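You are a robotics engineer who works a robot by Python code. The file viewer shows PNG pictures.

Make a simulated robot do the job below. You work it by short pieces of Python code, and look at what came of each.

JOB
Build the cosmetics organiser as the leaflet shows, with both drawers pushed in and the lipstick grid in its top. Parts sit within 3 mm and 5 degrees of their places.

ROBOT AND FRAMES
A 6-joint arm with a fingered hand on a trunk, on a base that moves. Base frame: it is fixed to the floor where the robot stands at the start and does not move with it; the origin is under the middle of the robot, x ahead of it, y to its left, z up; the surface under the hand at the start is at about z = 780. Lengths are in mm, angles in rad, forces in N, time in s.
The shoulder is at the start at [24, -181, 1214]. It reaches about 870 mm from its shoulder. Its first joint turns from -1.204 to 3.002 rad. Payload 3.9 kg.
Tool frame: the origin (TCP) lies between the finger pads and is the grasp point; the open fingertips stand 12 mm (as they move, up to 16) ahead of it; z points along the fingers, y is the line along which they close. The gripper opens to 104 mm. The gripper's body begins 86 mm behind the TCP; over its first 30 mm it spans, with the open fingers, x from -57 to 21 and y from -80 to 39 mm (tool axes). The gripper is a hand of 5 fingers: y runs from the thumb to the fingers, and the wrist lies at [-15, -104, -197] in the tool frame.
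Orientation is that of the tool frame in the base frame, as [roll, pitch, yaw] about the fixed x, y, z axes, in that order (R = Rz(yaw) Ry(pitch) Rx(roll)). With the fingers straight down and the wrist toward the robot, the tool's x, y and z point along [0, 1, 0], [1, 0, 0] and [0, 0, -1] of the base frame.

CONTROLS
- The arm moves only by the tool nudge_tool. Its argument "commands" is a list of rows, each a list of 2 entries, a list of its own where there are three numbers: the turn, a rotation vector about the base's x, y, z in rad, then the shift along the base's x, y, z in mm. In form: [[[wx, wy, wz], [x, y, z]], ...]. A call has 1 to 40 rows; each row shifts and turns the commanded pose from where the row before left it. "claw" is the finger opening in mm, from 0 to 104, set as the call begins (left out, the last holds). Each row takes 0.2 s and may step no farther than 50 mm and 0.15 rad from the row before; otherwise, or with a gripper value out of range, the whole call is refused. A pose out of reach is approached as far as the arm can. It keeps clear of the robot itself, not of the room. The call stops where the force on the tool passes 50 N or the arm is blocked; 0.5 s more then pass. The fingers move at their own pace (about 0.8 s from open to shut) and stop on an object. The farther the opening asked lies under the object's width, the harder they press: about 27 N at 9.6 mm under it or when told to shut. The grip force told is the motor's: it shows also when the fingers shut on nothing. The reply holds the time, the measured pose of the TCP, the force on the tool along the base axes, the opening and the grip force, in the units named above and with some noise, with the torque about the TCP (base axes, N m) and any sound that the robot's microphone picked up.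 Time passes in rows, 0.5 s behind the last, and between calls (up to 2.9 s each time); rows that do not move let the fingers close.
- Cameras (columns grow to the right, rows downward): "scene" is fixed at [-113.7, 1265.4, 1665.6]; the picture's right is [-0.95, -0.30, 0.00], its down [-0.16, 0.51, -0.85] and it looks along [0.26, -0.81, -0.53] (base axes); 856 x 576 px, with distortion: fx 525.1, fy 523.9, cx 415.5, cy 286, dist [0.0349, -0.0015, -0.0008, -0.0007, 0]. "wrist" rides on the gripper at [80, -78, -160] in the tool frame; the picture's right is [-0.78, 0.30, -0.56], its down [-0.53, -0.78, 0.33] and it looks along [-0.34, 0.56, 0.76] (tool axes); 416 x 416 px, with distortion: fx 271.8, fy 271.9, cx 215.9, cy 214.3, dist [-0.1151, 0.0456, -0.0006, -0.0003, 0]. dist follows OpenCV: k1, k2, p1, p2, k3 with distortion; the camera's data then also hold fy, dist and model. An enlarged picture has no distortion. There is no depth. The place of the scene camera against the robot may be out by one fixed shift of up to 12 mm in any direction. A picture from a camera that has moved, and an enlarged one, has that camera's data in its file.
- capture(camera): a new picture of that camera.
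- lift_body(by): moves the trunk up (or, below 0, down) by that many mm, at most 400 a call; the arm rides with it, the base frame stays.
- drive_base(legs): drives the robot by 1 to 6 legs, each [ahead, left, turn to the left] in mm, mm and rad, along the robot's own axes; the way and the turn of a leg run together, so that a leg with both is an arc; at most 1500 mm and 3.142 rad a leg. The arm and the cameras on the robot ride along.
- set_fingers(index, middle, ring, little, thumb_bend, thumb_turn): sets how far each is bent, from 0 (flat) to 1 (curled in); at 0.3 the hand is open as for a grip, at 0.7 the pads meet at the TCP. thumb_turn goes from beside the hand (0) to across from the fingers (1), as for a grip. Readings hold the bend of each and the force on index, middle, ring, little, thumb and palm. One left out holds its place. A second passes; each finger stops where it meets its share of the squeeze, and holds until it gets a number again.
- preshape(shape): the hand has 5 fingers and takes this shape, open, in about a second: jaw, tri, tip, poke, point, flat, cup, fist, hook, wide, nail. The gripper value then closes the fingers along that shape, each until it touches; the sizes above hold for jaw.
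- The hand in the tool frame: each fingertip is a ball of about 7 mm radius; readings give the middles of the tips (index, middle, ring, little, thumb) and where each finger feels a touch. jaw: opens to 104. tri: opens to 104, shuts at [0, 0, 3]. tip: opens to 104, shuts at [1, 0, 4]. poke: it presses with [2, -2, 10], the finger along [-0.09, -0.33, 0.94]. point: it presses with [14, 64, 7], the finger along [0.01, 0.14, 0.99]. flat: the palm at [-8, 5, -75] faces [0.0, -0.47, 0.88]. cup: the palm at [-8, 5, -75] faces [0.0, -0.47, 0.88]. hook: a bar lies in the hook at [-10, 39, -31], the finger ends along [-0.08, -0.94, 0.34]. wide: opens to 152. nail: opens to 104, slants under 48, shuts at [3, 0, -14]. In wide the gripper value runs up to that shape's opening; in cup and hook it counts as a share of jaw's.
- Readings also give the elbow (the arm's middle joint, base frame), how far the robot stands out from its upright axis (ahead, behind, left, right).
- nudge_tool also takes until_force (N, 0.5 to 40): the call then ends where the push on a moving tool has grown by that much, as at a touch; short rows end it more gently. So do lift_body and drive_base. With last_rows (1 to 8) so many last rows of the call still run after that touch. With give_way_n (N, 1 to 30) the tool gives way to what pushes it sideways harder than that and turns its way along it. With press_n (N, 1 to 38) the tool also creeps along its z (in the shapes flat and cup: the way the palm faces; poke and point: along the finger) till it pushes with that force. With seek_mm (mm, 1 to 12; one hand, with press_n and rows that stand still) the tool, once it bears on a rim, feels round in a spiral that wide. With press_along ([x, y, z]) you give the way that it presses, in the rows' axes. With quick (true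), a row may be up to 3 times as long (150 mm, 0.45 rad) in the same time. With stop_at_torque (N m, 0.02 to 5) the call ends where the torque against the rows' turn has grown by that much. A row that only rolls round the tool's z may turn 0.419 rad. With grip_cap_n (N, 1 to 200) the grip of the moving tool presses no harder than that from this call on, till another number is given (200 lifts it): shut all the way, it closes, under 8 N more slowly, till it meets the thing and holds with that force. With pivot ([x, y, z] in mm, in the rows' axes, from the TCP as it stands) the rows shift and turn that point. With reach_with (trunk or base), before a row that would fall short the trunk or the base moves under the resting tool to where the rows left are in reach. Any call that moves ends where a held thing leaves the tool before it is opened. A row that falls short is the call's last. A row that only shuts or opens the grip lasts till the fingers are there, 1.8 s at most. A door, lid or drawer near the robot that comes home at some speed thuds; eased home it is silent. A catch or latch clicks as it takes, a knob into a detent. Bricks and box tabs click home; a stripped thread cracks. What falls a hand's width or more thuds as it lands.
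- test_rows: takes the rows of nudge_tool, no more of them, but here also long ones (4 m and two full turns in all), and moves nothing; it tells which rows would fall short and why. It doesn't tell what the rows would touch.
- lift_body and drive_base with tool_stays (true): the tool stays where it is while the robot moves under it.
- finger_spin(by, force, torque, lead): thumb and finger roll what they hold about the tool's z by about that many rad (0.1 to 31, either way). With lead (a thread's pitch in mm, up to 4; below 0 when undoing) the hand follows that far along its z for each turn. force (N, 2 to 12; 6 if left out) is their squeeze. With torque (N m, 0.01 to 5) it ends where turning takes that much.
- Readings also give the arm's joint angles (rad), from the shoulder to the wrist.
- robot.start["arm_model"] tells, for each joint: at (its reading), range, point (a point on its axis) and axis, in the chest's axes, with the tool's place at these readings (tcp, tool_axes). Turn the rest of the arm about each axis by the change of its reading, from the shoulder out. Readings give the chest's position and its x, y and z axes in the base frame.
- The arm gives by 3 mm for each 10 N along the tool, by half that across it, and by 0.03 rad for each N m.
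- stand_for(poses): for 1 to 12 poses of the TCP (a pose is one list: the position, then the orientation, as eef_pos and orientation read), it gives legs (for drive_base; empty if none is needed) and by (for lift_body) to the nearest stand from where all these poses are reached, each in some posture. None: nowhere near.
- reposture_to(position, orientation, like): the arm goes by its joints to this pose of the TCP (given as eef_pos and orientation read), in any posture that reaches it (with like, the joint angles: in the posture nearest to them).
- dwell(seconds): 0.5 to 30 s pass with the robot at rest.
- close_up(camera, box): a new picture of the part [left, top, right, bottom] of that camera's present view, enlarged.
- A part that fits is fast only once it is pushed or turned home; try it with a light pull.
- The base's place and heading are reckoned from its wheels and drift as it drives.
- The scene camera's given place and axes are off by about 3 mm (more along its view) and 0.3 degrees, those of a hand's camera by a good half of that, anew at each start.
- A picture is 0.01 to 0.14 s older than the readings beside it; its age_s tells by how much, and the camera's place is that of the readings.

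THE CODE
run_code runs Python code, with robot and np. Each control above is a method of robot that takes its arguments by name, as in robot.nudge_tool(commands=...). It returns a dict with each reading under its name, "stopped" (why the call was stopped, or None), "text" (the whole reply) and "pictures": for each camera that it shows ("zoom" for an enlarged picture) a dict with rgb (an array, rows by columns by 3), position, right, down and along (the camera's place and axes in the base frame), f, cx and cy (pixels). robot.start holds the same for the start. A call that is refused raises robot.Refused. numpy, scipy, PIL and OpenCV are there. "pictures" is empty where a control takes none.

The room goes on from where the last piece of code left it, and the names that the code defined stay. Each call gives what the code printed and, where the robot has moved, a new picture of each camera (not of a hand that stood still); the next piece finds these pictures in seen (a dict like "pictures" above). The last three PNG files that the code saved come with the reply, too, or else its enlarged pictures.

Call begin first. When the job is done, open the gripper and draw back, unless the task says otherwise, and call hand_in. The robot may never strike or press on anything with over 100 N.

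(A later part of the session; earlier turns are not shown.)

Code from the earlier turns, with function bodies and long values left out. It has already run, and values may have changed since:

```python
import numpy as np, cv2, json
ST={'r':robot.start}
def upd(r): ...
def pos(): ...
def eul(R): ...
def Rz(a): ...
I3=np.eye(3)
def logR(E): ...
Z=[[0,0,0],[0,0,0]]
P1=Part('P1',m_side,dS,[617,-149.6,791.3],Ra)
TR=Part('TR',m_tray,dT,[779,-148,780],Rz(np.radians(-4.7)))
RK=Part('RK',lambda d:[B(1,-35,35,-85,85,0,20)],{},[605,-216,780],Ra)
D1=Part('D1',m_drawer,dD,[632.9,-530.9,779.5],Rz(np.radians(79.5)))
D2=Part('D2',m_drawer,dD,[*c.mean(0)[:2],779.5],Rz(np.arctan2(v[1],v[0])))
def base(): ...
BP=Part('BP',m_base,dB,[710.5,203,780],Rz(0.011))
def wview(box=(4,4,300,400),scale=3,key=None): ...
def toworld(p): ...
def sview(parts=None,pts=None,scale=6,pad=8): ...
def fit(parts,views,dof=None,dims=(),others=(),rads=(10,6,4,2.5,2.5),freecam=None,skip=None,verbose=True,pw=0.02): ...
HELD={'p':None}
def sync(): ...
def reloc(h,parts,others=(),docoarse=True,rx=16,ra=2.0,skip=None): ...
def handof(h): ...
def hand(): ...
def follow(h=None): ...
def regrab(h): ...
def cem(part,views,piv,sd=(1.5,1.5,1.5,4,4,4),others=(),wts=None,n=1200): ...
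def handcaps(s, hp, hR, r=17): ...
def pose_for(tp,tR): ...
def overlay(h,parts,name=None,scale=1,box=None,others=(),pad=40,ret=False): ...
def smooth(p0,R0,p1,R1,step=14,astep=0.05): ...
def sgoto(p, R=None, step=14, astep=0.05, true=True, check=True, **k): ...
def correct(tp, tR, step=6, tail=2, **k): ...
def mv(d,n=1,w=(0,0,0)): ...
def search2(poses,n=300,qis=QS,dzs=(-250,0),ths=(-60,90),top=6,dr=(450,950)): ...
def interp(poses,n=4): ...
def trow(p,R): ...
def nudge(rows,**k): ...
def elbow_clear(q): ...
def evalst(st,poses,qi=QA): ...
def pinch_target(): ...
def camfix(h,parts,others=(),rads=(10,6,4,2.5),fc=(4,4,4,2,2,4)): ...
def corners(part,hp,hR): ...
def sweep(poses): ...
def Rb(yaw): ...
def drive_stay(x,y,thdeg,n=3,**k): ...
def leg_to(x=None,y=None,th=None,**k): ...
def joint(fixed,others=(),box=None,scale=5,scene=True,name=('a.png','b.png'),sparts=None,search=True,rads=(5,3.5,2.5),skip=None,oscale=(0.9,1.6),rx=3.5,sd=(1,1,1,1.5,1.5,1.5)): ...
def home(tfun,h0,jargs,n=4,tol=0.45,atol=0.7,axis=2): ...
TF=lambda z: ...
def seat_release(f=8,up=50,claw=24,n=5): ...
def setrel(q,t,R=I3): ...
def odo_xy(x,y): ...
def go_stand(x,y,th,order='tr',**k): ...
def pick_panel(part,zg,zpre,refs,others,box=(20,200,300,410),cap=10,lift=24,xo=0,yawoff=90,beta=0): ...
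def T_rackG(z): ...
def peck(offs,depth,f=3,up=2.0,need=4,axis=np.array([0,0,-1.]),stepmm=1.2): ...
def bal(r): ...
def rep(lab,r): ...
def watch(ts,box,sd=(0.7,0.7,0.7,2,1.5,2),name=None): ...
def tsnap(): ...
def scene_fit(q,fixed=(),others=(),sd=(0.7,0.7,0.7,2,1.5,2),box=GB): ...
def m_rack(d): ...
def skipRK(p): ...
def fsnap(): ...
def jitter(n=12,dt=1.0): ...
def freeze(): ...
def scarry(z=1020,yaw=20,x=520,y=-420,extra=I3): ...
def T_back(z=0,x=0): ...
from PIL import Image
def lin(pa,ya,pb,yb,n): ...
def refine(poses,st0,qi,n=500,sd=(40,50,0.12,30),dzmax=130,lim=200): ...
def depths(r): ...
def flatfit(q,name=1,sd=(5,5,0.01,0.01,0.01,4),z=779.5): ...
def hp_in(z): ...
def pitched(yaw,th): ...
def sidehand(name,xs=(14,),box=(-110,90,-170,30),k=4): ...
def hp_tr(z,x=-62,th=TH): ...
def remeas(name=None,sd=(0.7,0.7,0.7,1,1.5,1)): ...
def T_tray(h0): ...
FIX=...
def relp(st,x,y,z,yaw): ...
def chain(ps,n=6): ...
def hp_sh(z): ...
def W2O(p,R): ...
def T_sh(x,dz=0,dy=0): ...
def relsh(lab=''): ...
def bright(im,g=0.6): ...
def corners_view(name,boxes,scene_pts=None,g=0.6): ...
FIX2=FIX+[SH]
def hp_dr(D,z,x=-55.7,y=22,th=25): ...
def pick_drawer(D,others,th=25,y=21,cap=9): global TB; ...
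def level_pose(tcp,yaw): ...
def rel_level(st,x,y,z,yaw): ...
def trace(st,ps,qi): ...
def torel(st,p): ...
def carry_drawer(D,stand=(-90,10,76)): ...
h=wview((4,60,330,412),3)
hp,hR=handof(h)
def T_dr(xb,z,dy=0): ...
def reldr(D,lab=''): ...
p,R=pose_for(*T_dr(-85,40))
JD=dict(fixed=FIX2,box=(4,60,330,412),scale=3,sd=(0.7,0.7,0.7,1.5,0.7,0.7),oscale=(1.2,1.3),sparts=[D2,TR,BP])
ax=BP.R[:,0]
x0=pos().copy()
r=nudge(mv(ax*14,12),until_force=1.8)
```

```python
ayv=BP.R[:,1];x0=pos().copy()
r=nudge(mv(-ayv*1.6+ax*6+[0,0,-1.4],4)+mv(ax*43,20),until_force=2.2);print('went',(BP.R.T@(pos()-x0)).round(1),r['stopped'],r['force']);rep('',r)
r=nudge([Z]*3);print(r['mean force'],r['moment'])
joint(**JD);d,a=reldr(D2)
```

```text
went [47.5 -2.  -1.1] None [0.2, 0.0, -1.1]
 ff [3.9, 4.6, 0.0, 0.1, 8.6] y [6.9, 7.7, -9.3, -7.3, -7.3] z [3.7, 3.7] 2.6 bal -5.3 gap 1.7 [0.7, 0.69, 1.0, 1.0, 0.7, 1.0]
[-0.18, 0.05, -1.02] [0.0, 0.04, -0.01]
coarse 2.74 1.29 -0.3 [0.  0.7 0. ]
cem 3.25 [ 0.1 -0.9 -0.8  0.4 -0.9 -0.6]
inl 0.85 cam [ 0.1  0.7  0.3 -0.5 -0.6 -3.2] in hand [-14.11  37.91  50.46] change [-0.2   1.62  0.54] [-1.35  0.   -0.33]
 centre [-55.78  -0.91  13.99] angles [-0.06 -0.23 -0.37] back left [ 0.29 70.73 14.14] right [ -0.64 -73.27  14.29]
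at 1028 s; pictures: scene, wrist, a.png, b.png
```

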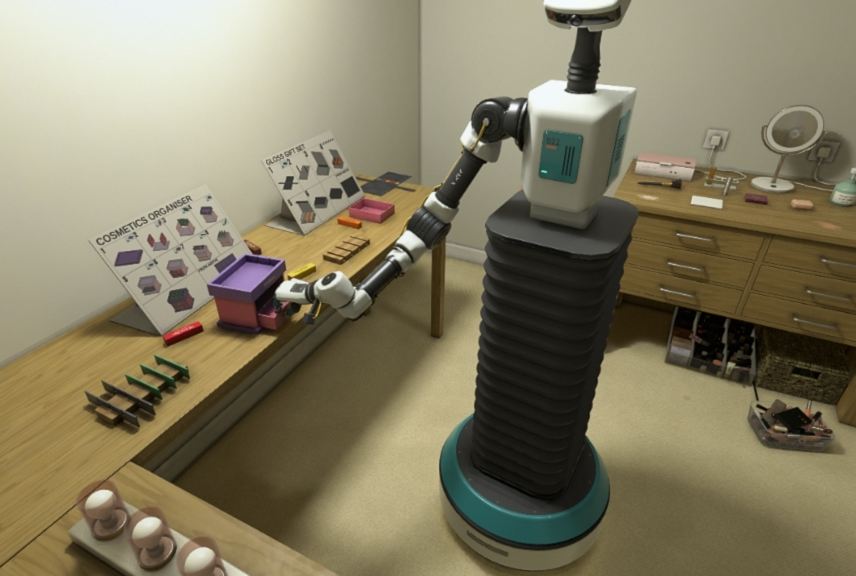

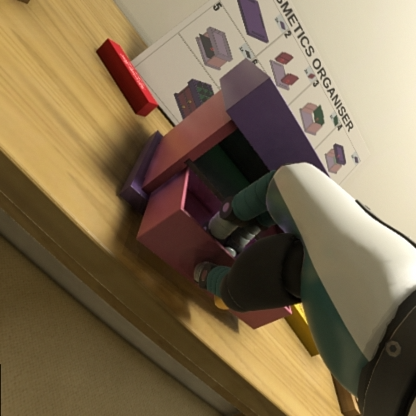

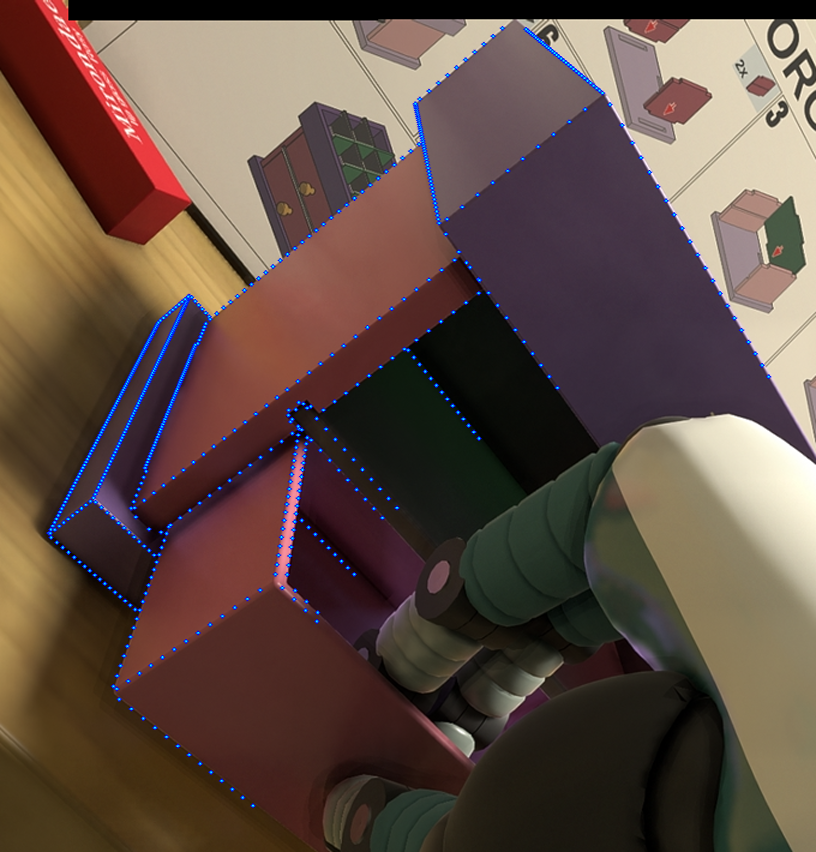

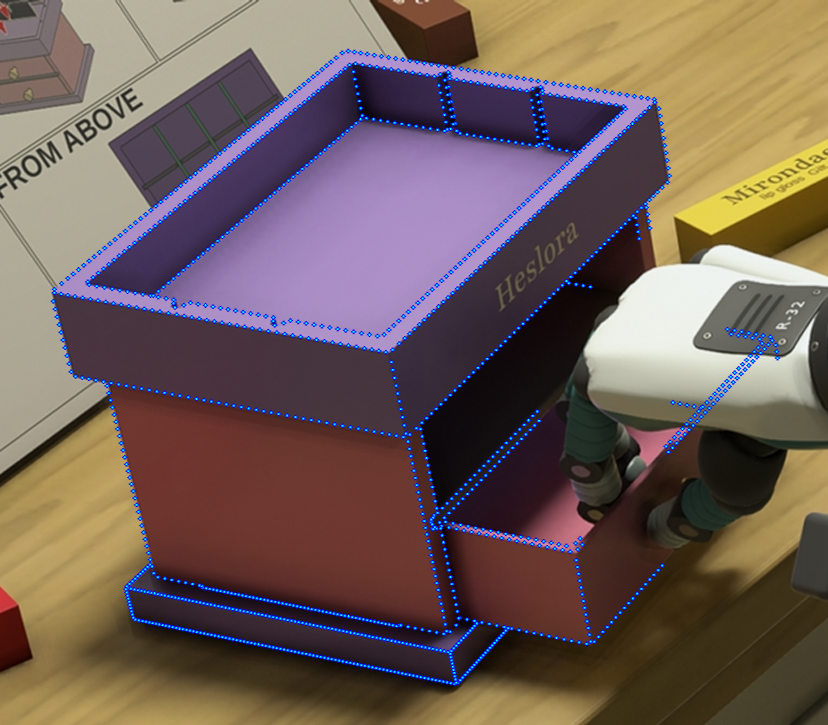

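```python
def release_and_push(D,zb,th=48):
    ax=BP.R[:,0]
    r=nudge([Z]*4,claw=16);rep('open',r);HELD['p']=None;toworld(D)
    r=nudge(smooth(np.zeros(3),I3,[0,0,31],I3,5),until_force=2.5);print(r['stopped'],r['force'])
    assert not r['stopped']
    r=nudge(smooth(np.zeros(3),I3,-ax*62,I3,9),claw=5)
    xf=(BP.R.T@(D.p-BP.p))[0]-55.6
    R=BP.R@pitched(0,th);T=np.array(ST['r']['fingertips'][:2]).mean(0)
    tgt=BP.p+BP.R@[xf-22-9-14,0,zb+20];p=tgt-R@T
    sgoto(p+[0,0,25]-ax*10,R,step=8,astep=0.05);sgoto(p,R,step=6);upd(robot.dwell(seconds=0.4))
    h=wview((4,20,330,412),3);reloc(h,FIX2,others=[D],rx=4,ra=0.8)
    vs=fit([D],[h],dof={D.name:'xy'},others=FIX2,rads=(6,4,2.5),verbose=False);reldr(D);toworld(D);overlay(h,FIX2+[D],'a.png',1)
    hp,hR=handof(h);print(((np.array(ST['r']['fingertips'])@hR.T+hp-BP.p)@BP.R).round(1))
    s=sview([D,BP,TR],pad=20);Image.fromarray(s['rgb']).save('b.png')
release_and_push(D2,14)
```

```text
open ff [0.0, 0.0, 0.0, 0.1, 0.0] y [15.5, 14.7, -7.7, -8.7, -16.1] z [4.4, 5.2] 2.6 bal -3.6 gap 16.5 [0.64, 0.64, 0.96, 0.97, 0.64, 1.0]
None [-0.1, -0.3, 0.0]
Traceback (most recent call last):
  File "code184", line 16, in <module>
    release_and_push(D2,14)
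    ~~~~~~~~~~~~~~~~^^^^^^^
  File "code184", line 11, in release_and_push
    sgoto(p+[0,0,25]-ax*10,R,step=8,astep=0.05);sgoto(p,R,step=6);upd(robot.dwell(seconds=0.4))
                                                                      ~~~~~~~~~~~^^^^^^^^^^^^^
Refused: 0.4 is not a number from 0.5 to 30
at 1038 s; pictures: scene, wrist
```

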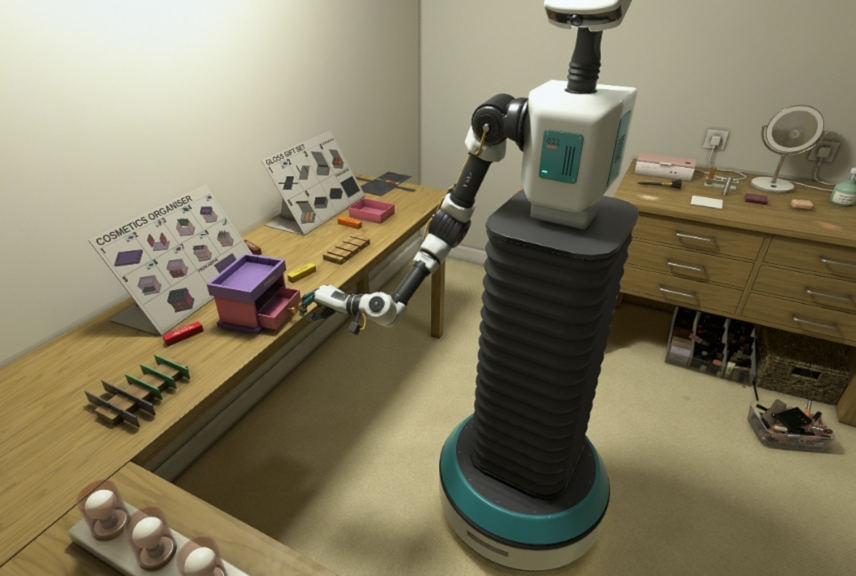

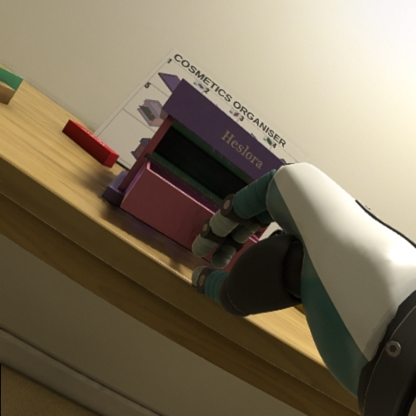

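```python
def prepush(D):
    upd(robot.dwell(seconds=0.5))
    h=wview((4,20,330,412),3);reloc(h,FIX2,others=[D],rx=4,ra=0.8)
    vs=fit([D],[h],dof={D.name:'xy'},others=FIX2,rads=(6,4,2.5),verbose=False);reldr(D);toworld(D);overlay(h,FIX2+[D],'a.png',1)
    hp,hR=handof(h);print(((np.array(ST['r']['fingertips'])@hR.T+hp-BP.p)@BP.R).round(1))
    s=sview([D,BP,TR],pad=28);Image.fromarray(s['rgb']).save('b.png')
prepush(D2)
```

```text
coarse 2.34 1.27 -0.30000000000000004 [ 4. -1.  0.]
fit n 322 med 0.44 inl 0.85
   cam 0 [ 4.79  2.01 -0.34 -1.89  3.99 -6.96]
reloc: moved [-0.  -0.7  1.4] BP [716.8 143.6 781.5] [ 0.12 -0.22 -3.89]
 centre [-52.39  -0.98  13.97] angles [-0.06 -0.23 -0.37] back left [ 3.67 70.66 14.13] right [  2.74 -73.34  14.27]
[[-157.9   10.2   34.3]
 [-157.1   -7.8   34.6]
 [-214.5  -24.    61.7]
 [-220.2  -35.    65.1]
 [-171.6    1.    20.8]]
at 1038 s; pictures: scene, wrist, a.png, b.png
```

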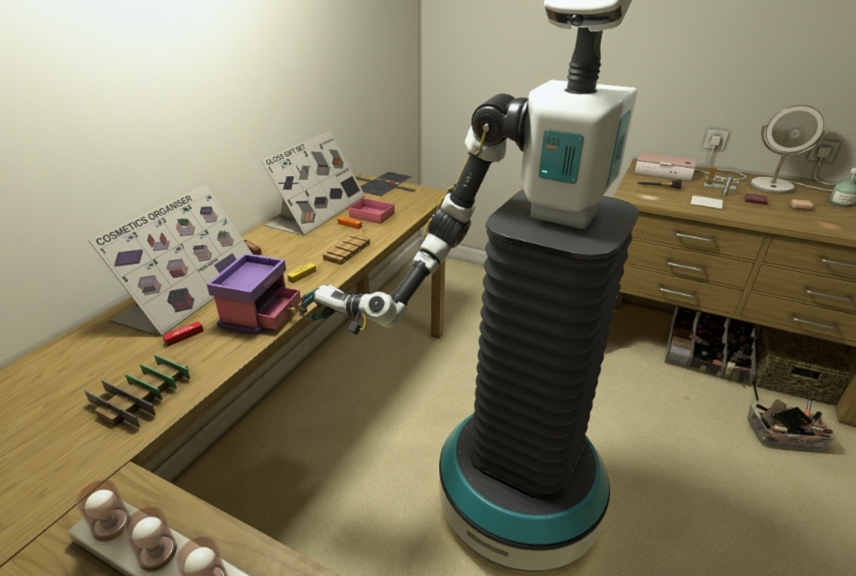

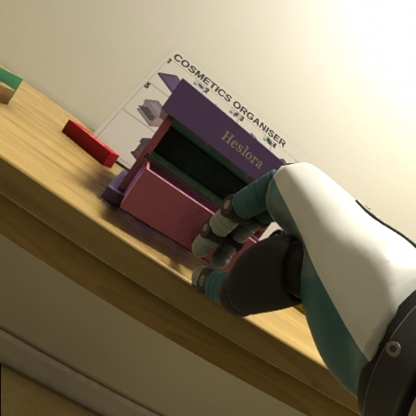

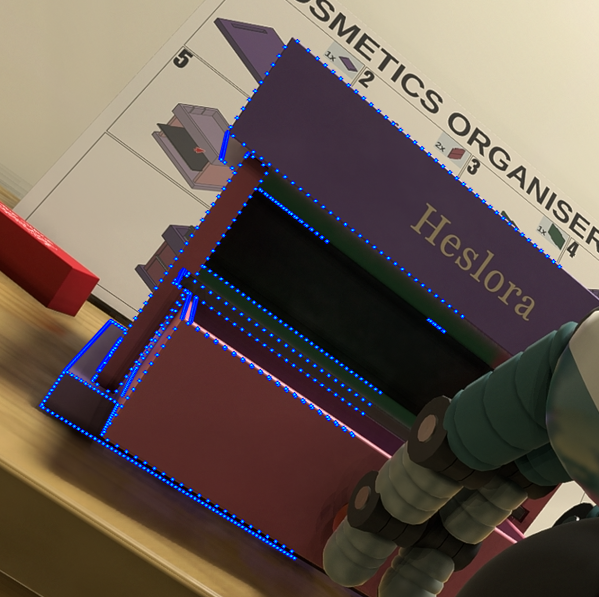

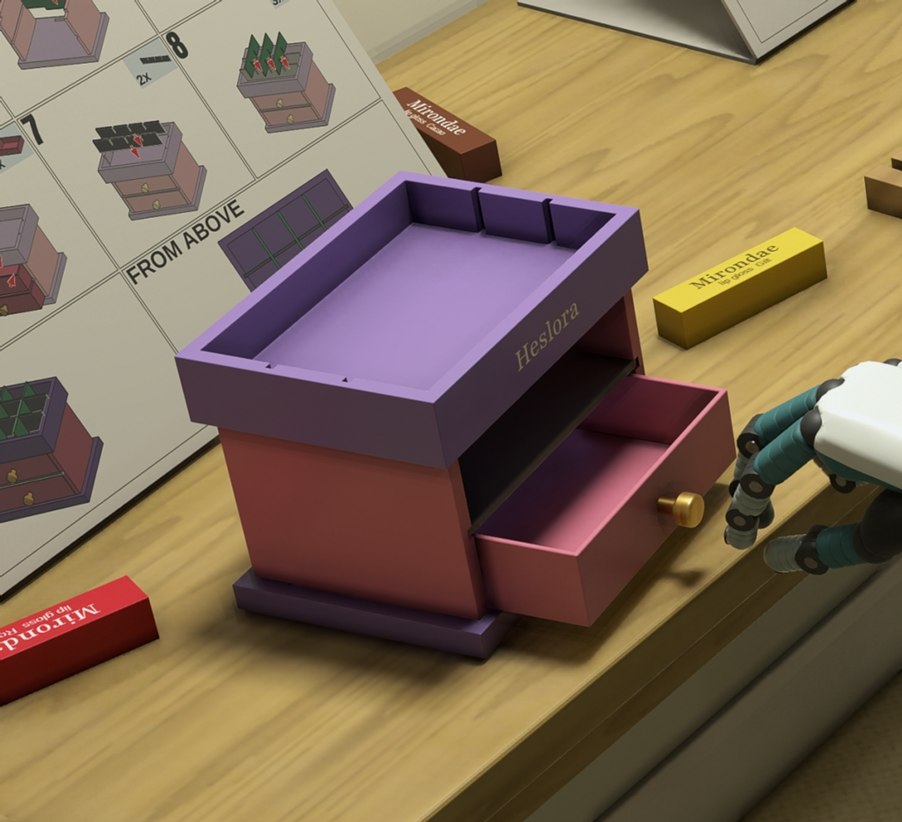

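```python
def push_home(D,zb,first=62):
    ax=BP.R[:,0];x0=pos().copy()
    r=nudge(mv(BP.R@[0,-1.5,0])+mv(ax*first,int(first/3)),until_force=2.5);print('went',(BP.R.T@(pos()-x0)).round(1),r['stopped'],r['force']);rep('',r)
    if not r['stopped']:
        r=nudge(mv(ax*20,20),until_force=2.3);print('went',(BP.R.T@(pos()-x0)).round(1),r['stopped'],r['force']);rep('',r)
    r=nudge([Z]*2);print(r['mean force'],r.get('touch'))
    hp,hR=hand();print(((np.array(ST['r']['fingertips'])@hR.T+hp-BP.p)@BP.R).round(1)[:2])
    r=nudge(smooth(np.zeros(3),I3,-ax*45+[0,0,30],I3,8)+[Z]*2)
    setrel(D,[53.7-55.6,0,zb]);check_dr(D)
def check_dr(D):
    F=[q for q in FIX2 if q is not D]
    h=wview((4,20,330,412),3);reloc(h,F,others=[D],rx=4,ra=0.6)
    s=sview(FIX,pad=10);hp,hR=handof(h);handcaps(s,hp,hR)
    vs=fit(F+[D],[h,s],dof={D.name:'xyzc'},freecam=[(3,3,1.5,2,2,10),(3,0.3)],rads=(8,5,3,2.5));reldr(D)
    overlay(vs[0],F+[D],'a.png',1.1);overlay(vs[1],F+[D],'b.png',1.3)
push_home(D2,14)
```

```text
went [61.4 -1.9 -0.6] None [-0.7, 0.3, 0.2]
 ff [0.2, 0.1, 0.0, 0.0, 0.0] y [9.7, 10.5, -7.9, -9.2, -9.5] z [3.6, 4.6] 3.1 bal 1.0 gap 3.6 [0.68, 0.68, 0.95, 0.96, 0.69, 1.0]
went [74.3 -0.7  0.4] stopped in row 16: the force on the tool changed by as much as was asked; the commanded pose now lies on the row's line, as far along as the tool got [-3.3, 0.6, 0.4]
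 ff [1.3, 1.1, 0.0, 0.0, 0.1] y [9.4, 8.9, -7.9, -9.2, -9.5] z [3.7, 4.2] 3.1 bal -0.6 gap 3.5 [0.68, 0.69, 0.95, 0.96, 0.69, 1.0]
[-2.15, 0.37, 0.14] [[5.1, 12.0, 11.6], [-6.2, 15.3, 8.1], None, None, None]
[[-82.5   8.9  35.1]
 [-83.6  -9.6  33.5]]
coarse 2.37 1.12 -0.09999999999999998 [ 4. -1.  0.]
fit n 419 med 0.40 inl 0.86
   cam 0 [ 2.45  0.16 -1.87 -2.27  3.81 -0.37]
reloc: moved [ 1.8 -0.9  1.3] BP [718.6 142.6 782.8] [ 0.15 -0.21 -3.97]
fit n 1817 med 0.35 inl 0.85
   D2 [716.03 142.6  797.  ] rpy [ 0.15 -0.21 -4.02] sd [0.15 0.14 0.09 0.21]
   cam 0 [ 0.03 -0.01  0.02 -0.32  0.22  0.07]
   cam 1 [ 1.05 -1.95 -1.63  0.19 -0.18 -0.14]
 centre [-2.52 -0.18 14.21] angles [-0.   -0.   -0.05] back left [53.14 71.76 14.21] right [ 53.01 -72.24  14.21]
at 1049 s; pictures: scene, wrist, a.png, b.png
```

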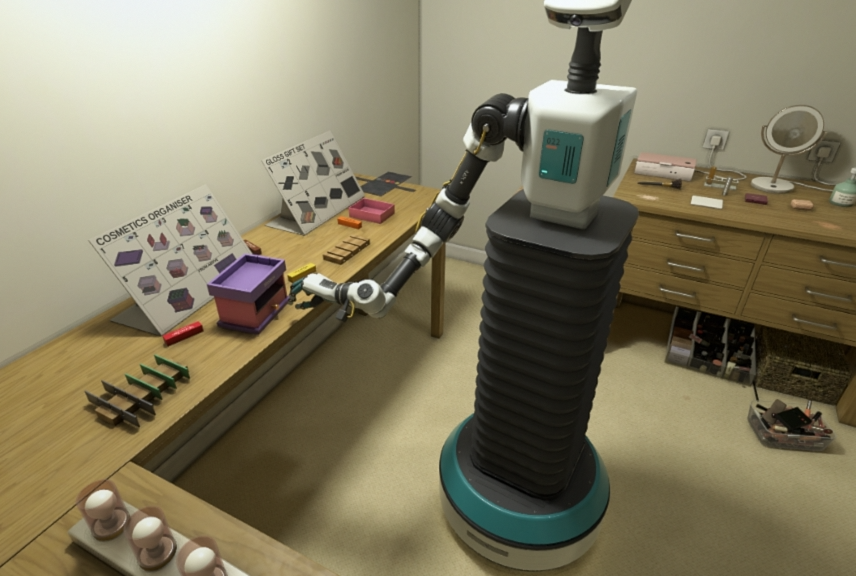

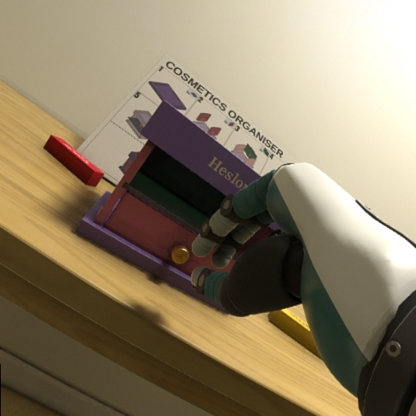

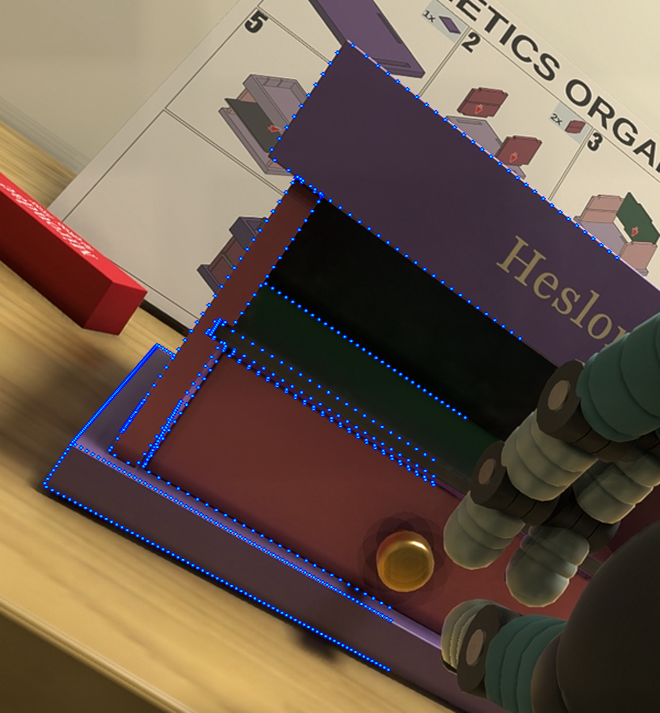

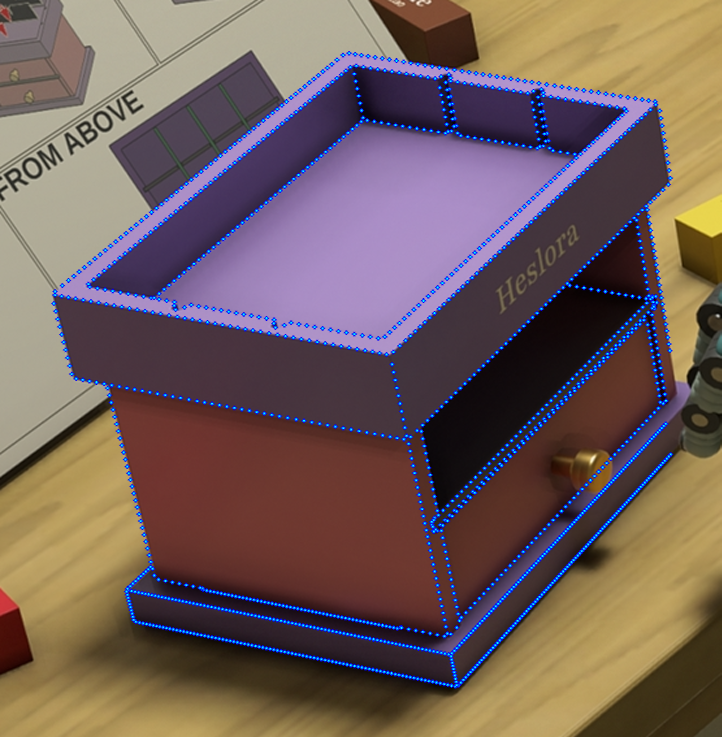

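```python
setrel(D2,[-2.5,-0.2,14.2]);FIX3=FIX2+[D2]
r=nudge([Z]*2,claw=22)
sgoto(*W2O([520,215,975],pitched(0,25)),step=14,astep=0.06)
def relpitch(x,y,z,yaw,th=25):
    b=base();return np.array([b[0],b[1],0])+Rz(b[2])@[x,y,z],pitched(yaw+np.degrees(b[2]),th)
for w in [(600,-460,1030,-50),(610,-280,1000,25),(510,-285,1010,52)]: sgoto(*relpitch(*w),true=False,step=18,astep=0.08)
go_stand(68,-578,22.6,'rt');sync()
p,R=hp_dr(D1,150,-50,0);sgoto(p,R,step=14,astep=0.06);upd(robot.dwell(seconds=0.5))
h1=wview((4,4,330,412),3);reloc(h1,[D1,RK,BP,TR,P1],rx=22);overlay(h1,[D1,RK,BP,TR,P1],'a.png',1)
```

```text
t 1071.8 pos [ 601.5 -715.4 1010.7] ori [154.8   0.  159.7] F [0.1, 0.1, -1.1] M [-0.01, 0.02, 0.0] gap 19.5 gf 0.0 stop None
   q [0.244, 0.726, 0.0, 1.756, 1.511, -1.141, -0.794] base [29.9, -607.8, 0.314] ff [0.0, 0.0, 0.0, 0.0, 0.0, 0.0] chest [5.2, -620.2, 1326.9]
coarse 2.79 1.37 0.5 [1. 8. 0.]
fit n 1699 med 0.38 inl 0.83
   cam 0 [-1.81 -0.1   0.32 -2.93 -0.58 -2.64]
reloc: moved [ 6.4  8.6 -0.5] D1 [ 598.4 -577.   780.5] [ 0.07 -0.16 76.43]
at 1075 s; pictures: scene, wrist, a.png
```

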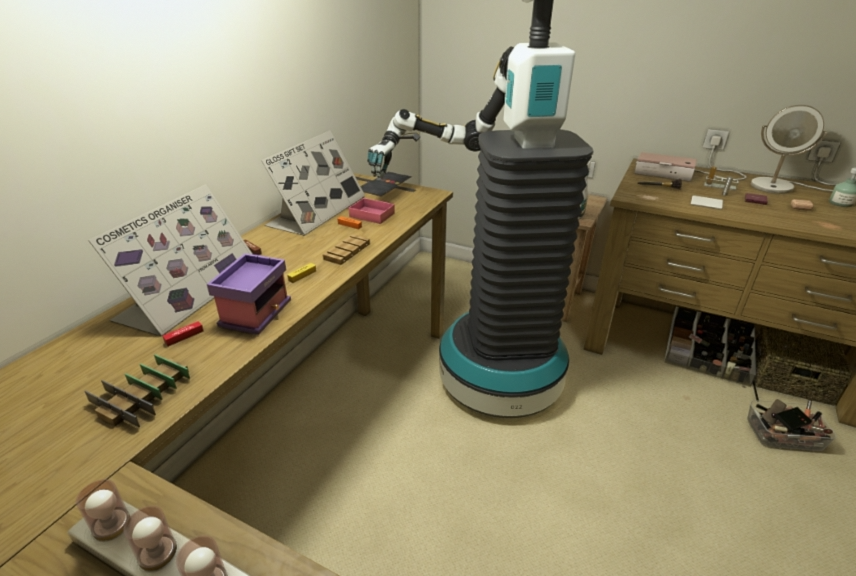

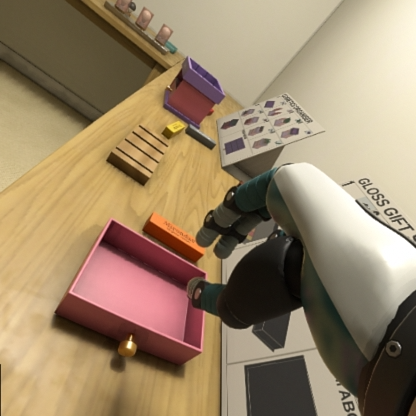

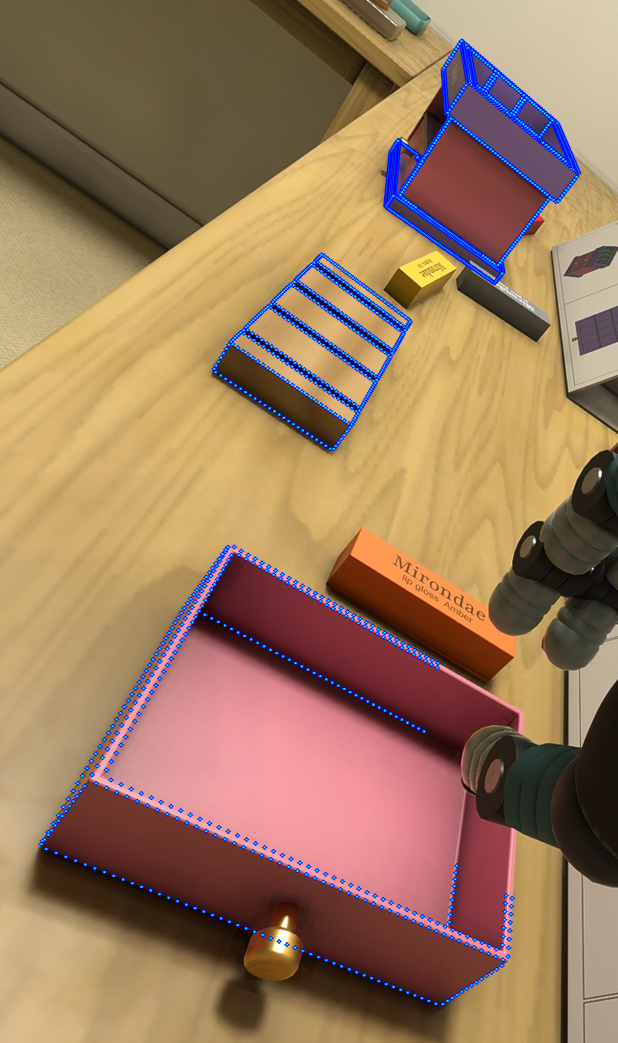

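```python
pick_drawer(D1,[],th=24,y=20,cap=11.5)
```

```text
coarse 3.33 1.82 0.0 [ 0.  -1.5  0. ]
fit n 196 med 0.25 inl 0.93
   cam 0 [-0.27 -0.72  0.99 -0.49 -0.03  2.34]
reloc: moved [ 0.6  0.5 -0.9] D1 [ 599.  -578.   779.6] [ 0.08 -0.18 76.29]
t 1080.8 pos [ 565.5 -628.6  804.1] ori [156.2   0.2 166.7] F [-0.2, 0.2, 0.2] M [-0.04, -0.04, 0.02] gap 19.5 gf 0.0 stop None
in ff [0.1, 0.0, 0.1, 0.0, 0.0] y [18.1, 17.3, -7.9, -9.2, -18.9] z [3.6, 4.2] 3.5 bal -1.5 gap 19.5 [0.62, 0.61, 0.95, 0.96, 0.62, 1.0]
shut ff [5.2, 5.1, 0.0, 0.0, 10.5] y [5.4, 5.7, -6.8, -7.2, -8.3] z [4.3, 4.9] 2.6 bal 3.5 gap 0.6 [0.7, 0.7, 1.0, 1.0, 0.69, 1.0]
frozen ff [5.1, 5.1, 0.0, 0.0, 10.3] y [5.4, 5.7, -10.0, -6.3, -8.3] z [4.3, 4.9] 2.6 bal 2.5 gap 1.2 [0.7, 0.7, 1.0, 1.0, 0.69, 1.0]
[[8.7, 1.5, 1.8], [-9.0, 1.3, 2.0], None, None, [0.4, -3.1, 4.6]] [-0.2, -0.5, 0.2] [-0.06, 0.0, -0.03]
lift ff [5.3, 5.0, 0.0, 0.0, 10.4] y [5.4, 5.7, -10.0, -6.3, -8.3] z [4.3, 4.9] 2.6 bal 5.4 gap 1.2 [0.7, 0.7, 1.0, 1.0, 0.69, 1.0]
None [0.11, 0.12, -1.41] [[9.4, 1.2, 2.0], [-8.8, 0.5, 2.1], None, None, [0.1, -3.0, 5.2]] [-0.09, 0.06, -0.01]
cem 5.79 [ 0.9  0.2 -0.8 -0.2  0.3  0. ]
inl 0.94 in hand [-20.11  39.71  43.79] change [-0.19 -1.48 -1.23] [0.52 0.84 0.03]
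      [ 599.1 -580.9  791.6] [ 0.96  0.15 76.47]
tip centres in tray frame [[-47.5, 30.0, 21.6], [-46.9, 11.1, 21.5], [-88.6, -3.6, 77.0], [-88.2, -14.1, 85.3], [-60.7, 20.2, 17.8]]
at 1086 s; pictures: scene, wrist, c.png, a.png, b.png
```

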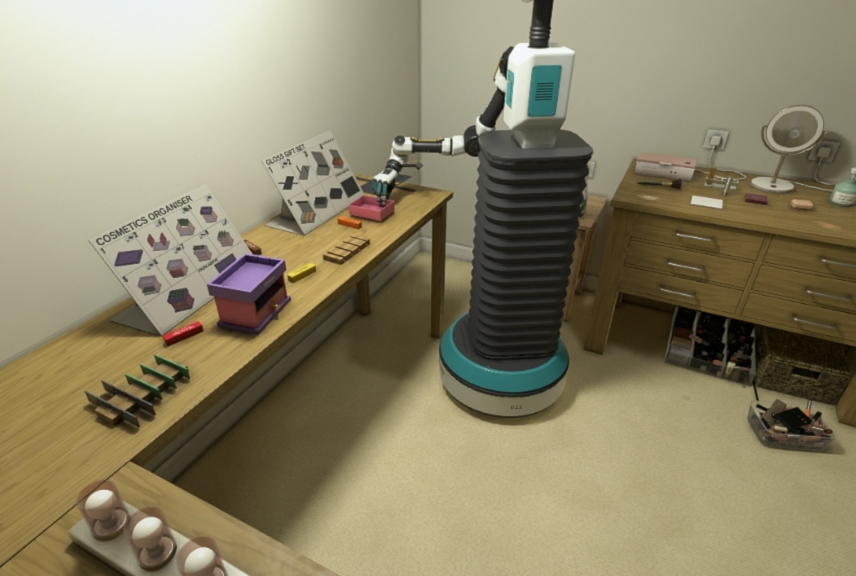

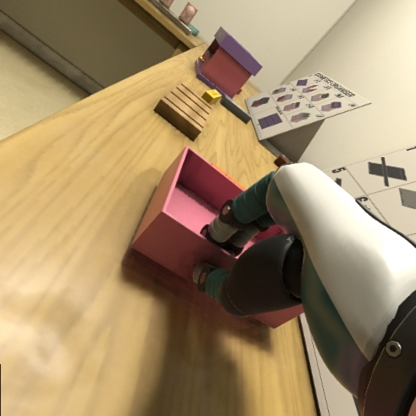

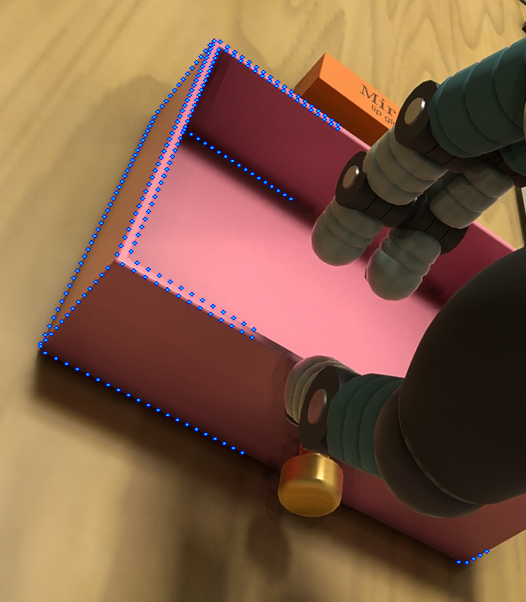

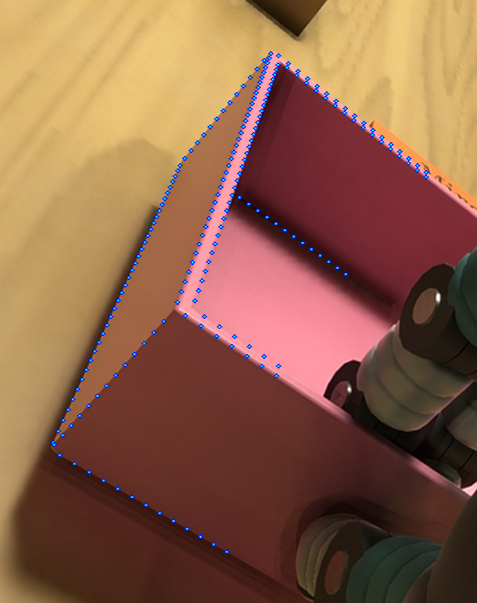

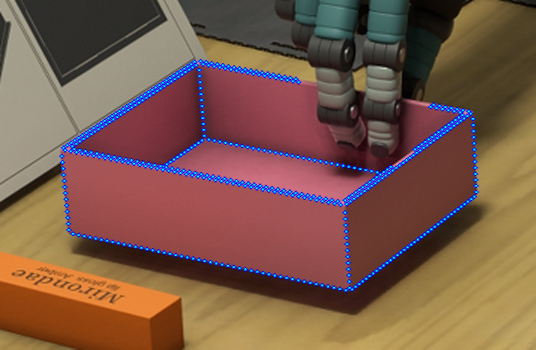

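```python
carry_drawer(D1)
h=wview((4,60,330,412),3);follow(h);hp,hR=handof(h)
cem(D1,[h],hp,sd=(1,1,1,4,2,2),n=1500)
vs=fit([D1],[h],rads=(6,4,2.5),verbose=False);regrab(h);print(np.degrees(eul(D1.R)))
reloc(h,FIX3,others=[D1],rx=26,ra=2)
overlay(h,FIX3+[D1],'c.png',1.3)
remeas(1,sd=(0.7,0.7,0.7,1.5,1,1));depths(ST['r'])
```

```text
plan 0.48 73
carry ff [5.4, 5.4, 0.0, 0.0, 10.6] y [5.4, 5.7, -10.0, -6.3, -8.3] z [4.3, 4.9] 2.6 bal 2.7 gap 1.1 [0.7, 0.7, 1.0, 1.0, 0.69, 1.0]
t 1112.8 pos [ 338.8  398.7 1011.3] ori [ 156.1    1.  -145.3] F [0.7, -0.4, -1.5] M [-0.08, -0.08, 0.02] gap 1.0 gf 11.0 stop None
   q [0.251, 0.735, 0.0, 1.759, 1.497, -1.159, -0.801] base [-87.0, -2.9, 1.268] ff [5.6, 5.4, 0.0, 0.0, 11.1, 0.0] chest [-91.9, -29.4, 1325.9]
there ff [5.6, 5.4, 0.0, 0.0, 11.1] y [5.4, 5.7, -10.0, -6.3, -7.4] z [4.3, 4.9] 1.3 bal -7.5 gap 0.7 [0.7, 0.7, 1.0, 1.0, 0.69, 1.0]
cem 2.98 [ 1.1 -0.5 -0.1  5.1 -1.  -0.6]
in hand [-18.    40.49  45.74] change [2.11 0.78 1.96] [-1.33  5.65  2.78]
[ 6.195 -1.005 -3.351]
coarse 2.79 1.08 -1.5 [  2. -14.   0.]
fit n 611 med 0.36 inl 0.78
   cam 0 [ 0.41  4.94 -0.42 -4.71  1.52 -9.65]
reloc: moved [  1.7 -14.9  -1.3] BP [720.7 136.5 780.3] [ 0.28 -0.07 -4.4 ]
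cem 5.51 [-0.5  0.3  0.6 -0.9  1.  -0.5]
inl 0.95 in hand [-18.03  40.61  45.75] change [-0.03  0.12  0.01] [-0.   -0.04 -0.06]
      [571.4 163.3 951. ] [ 6.13 -1.01 -3.32]
tip centres in tray frame [[-48.7, 30.2, 21.0], [-48.0, 11.4, 23.0], [-88.4, 2.7, 80.7], [-87.7, -6.8, 90.1], [-61.6, 21.3, 20.0]]
at 1128 s; pictures: scene, wrist, c.png, a.png, b.png
```

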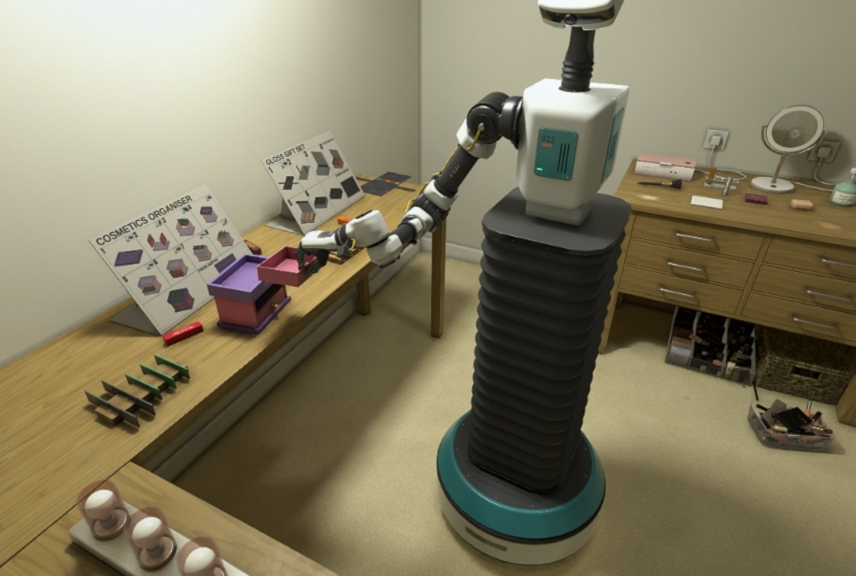

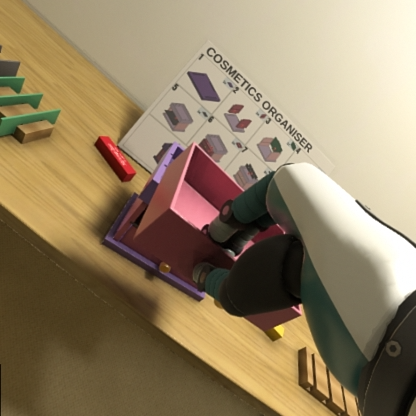

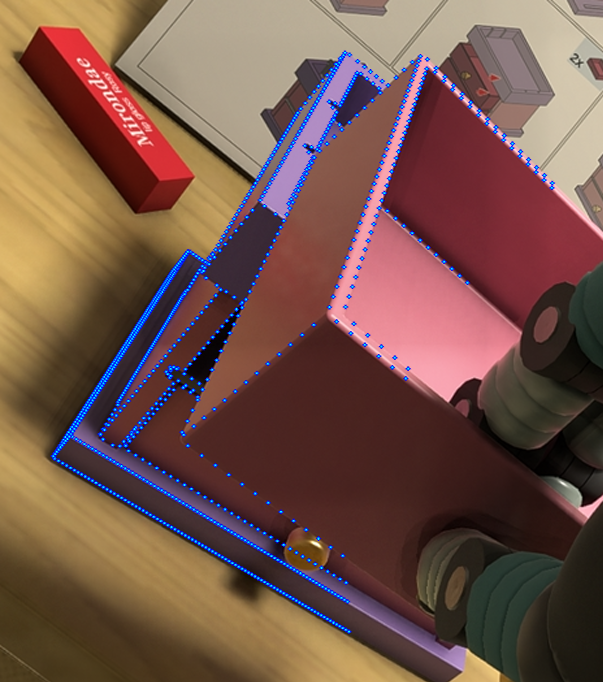

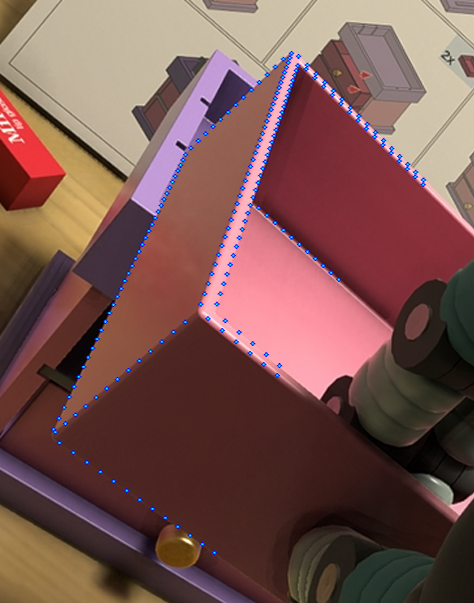

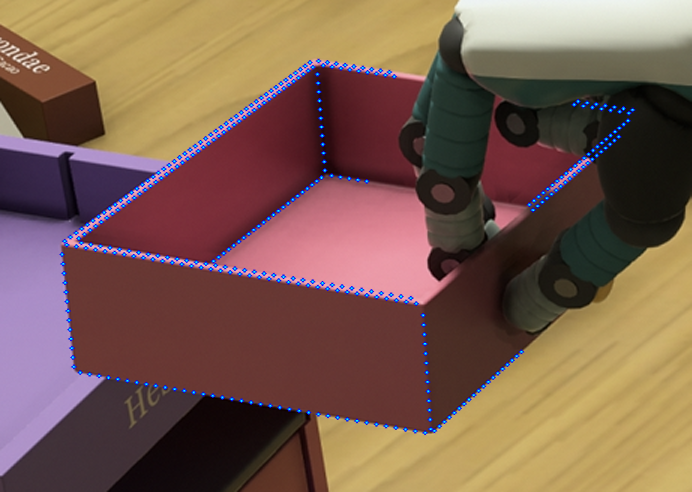

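```python
p,R=pose_for(*T_dr(-92,155));sgoto(p,R,step=8,astep=0.03)
p,R=pose_for(*T_dr(-85,70));sgoto(p,R,step=9);upd(robot.dwell(seconds=0.5))
JD=dict(fixed=FIX3,box=(4,60,330,412),scale=3,sd=(0.7,0.7,0.7,1.5,0.7,0.7),oscale=(1.2,1.3),sparts=[D1,TR,BP])
joint(**JD);reldr(D1)
correct(*T_dr(-71,62.6),step=5,tail=3)
joint(**JD);reldr(D1)
```

```text
coarse 3.1 1.83 -0.3 [ 2.1 -0.3  0. ]
cem 5.75 [ 1.6 -0.6 -1.6  0.7  0.2  0.6]
inl 0.89 cam [ 3.1  0.4 -1.7  0.8  1.  -3.6] in hand [-17.11  40.45  45.91] change [ 0.91 -0.17  0.16] [-0.06  0.95 -0.26]
 centre [-139.87    0.29   68.48] angles [ 1.11 -0.04  0.68] back left [-85.13  72.93  69.92] right [-83.42 -71.03  67.13]
coarse 3.13 1.91 -0.3 [-2.1 -0.3 -0. ]
cem 5.28 [-1.6  0.6 -0.4  0.1 -0.4 -0.3]
inl 0.90 cam [-2.1  1.9  0.5  0.5 -0.2 -5.8] in hand [-16.93  40.56  46.19] change [0.19 0.11 0.28] [-0.02  0.26 -0.04]
 centre [-126.15    0.54   62.54] angles [0.3  0.08 0.25] back left [-70.87  72.79  62.84] right [-70.23 -71.21  62.09]
at 1135 s; pictures: scene, wrist, a.png, b.png
```

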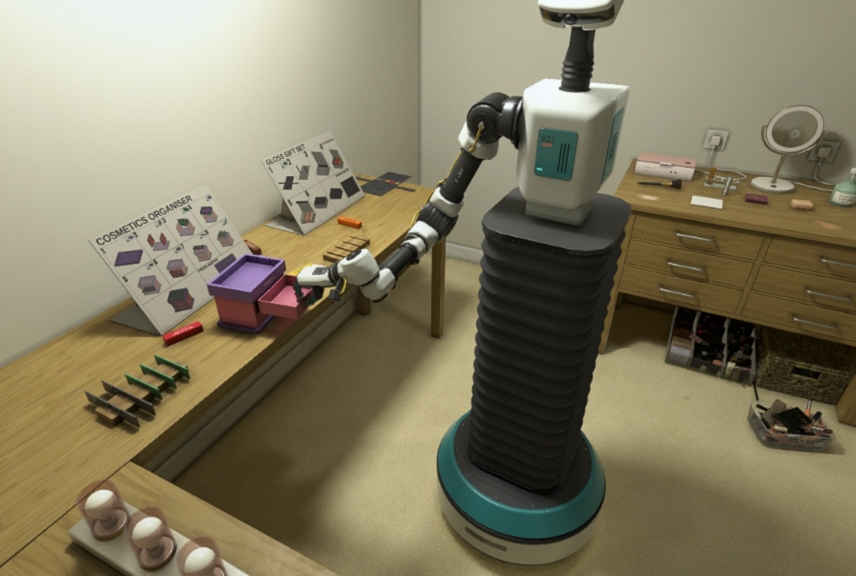

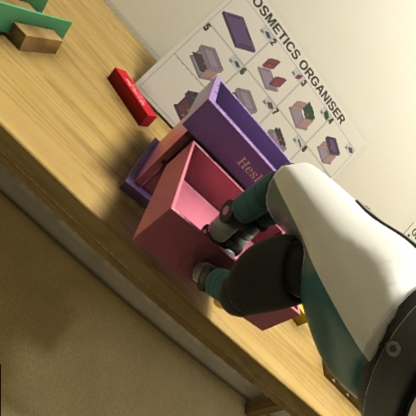

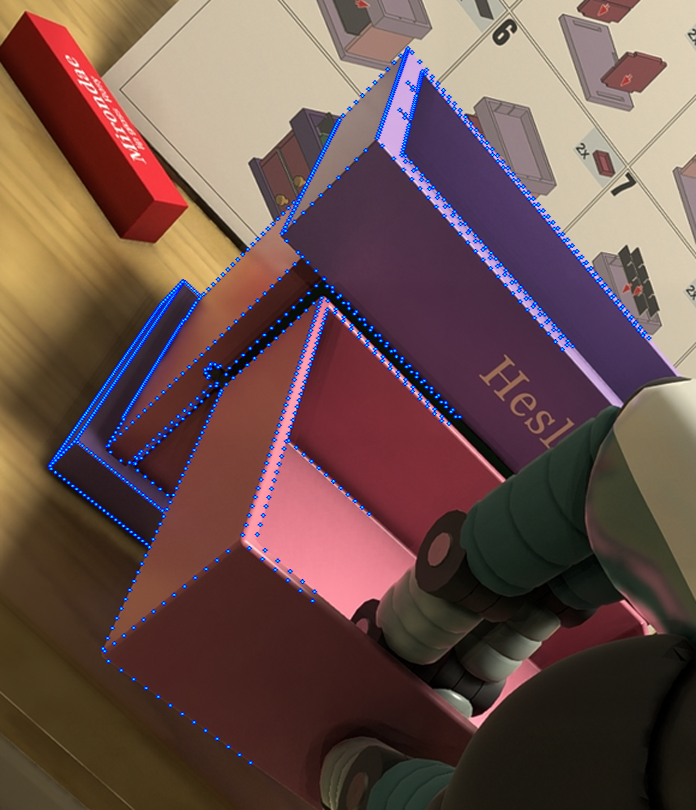

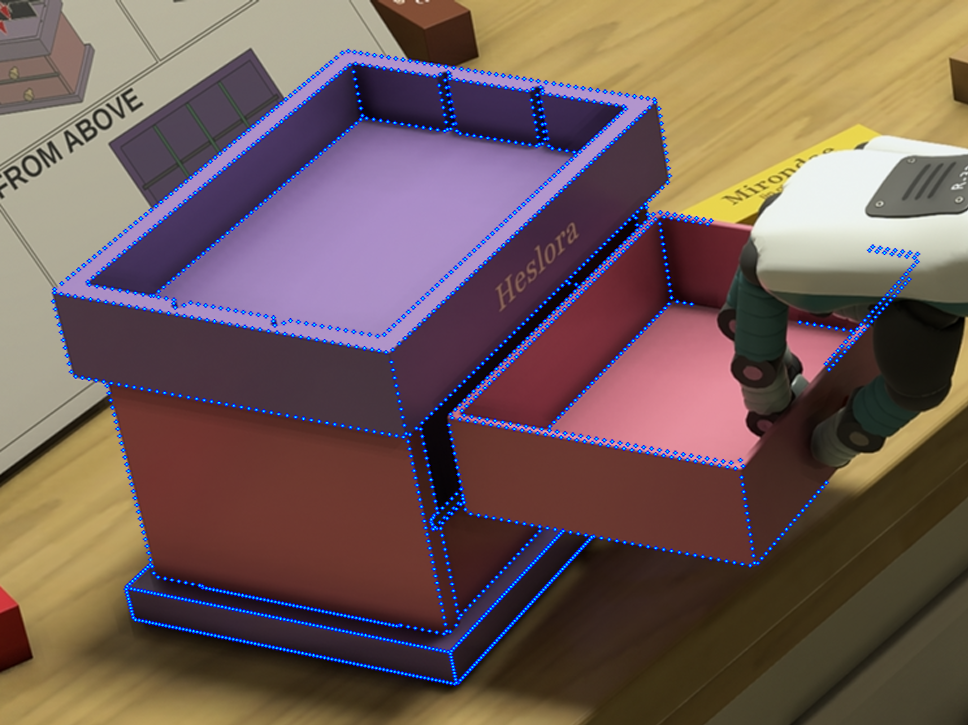

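```python
ax=BP.R[:,0];ayv=BP.R[:,1];x0=pos().copy()
r=nudge(mv(-ayv*0.8+ax*2,1)+mv(ax*20,14),until_force=1.8);print('went',(BP.R.T@(pos()-x0)).round(1),r['stopped'],r['force']);rep('',r)
joint(**JD);d,a=reldr(D1)
```

```text
went [23.3  0.3  0.4] None [-0.1, -0.1, -1.9]
 ff [5.4, 5.5, 0.0, 0.0, 11.1] y [5.4, 5.7, -10.0, -6.3, -7.4] z [4.3, 4.9] 1.3 bal -10.2 gap 0.6 [0.7, 0.7, 1.0, 1.0, 0.69, 1.0]
coarse 3.04 1.8 -0.3 [-0.3  1.1  0. ]
cem 4.73 [ 0.6 -0.1 -1.4 -0.2 -1.3 -0.1]
inl 0.86 cam [-0.5  1.5  0.7 -0.5  0.7 -5.2] in hand [-17.17  41.53  46.73] change [-0.24  0.97  0.54] [-0.87  0.1  -0.12]
 centre [-102.88   -0.3    61.36] angles [ 0.34 -0.79  0.6 ] back left [-48.05  72.27  62.54] right [-46.54 -71.72  61.7 ]
at 1138 s; pictures: scene, wrist, a.png, b.png
```

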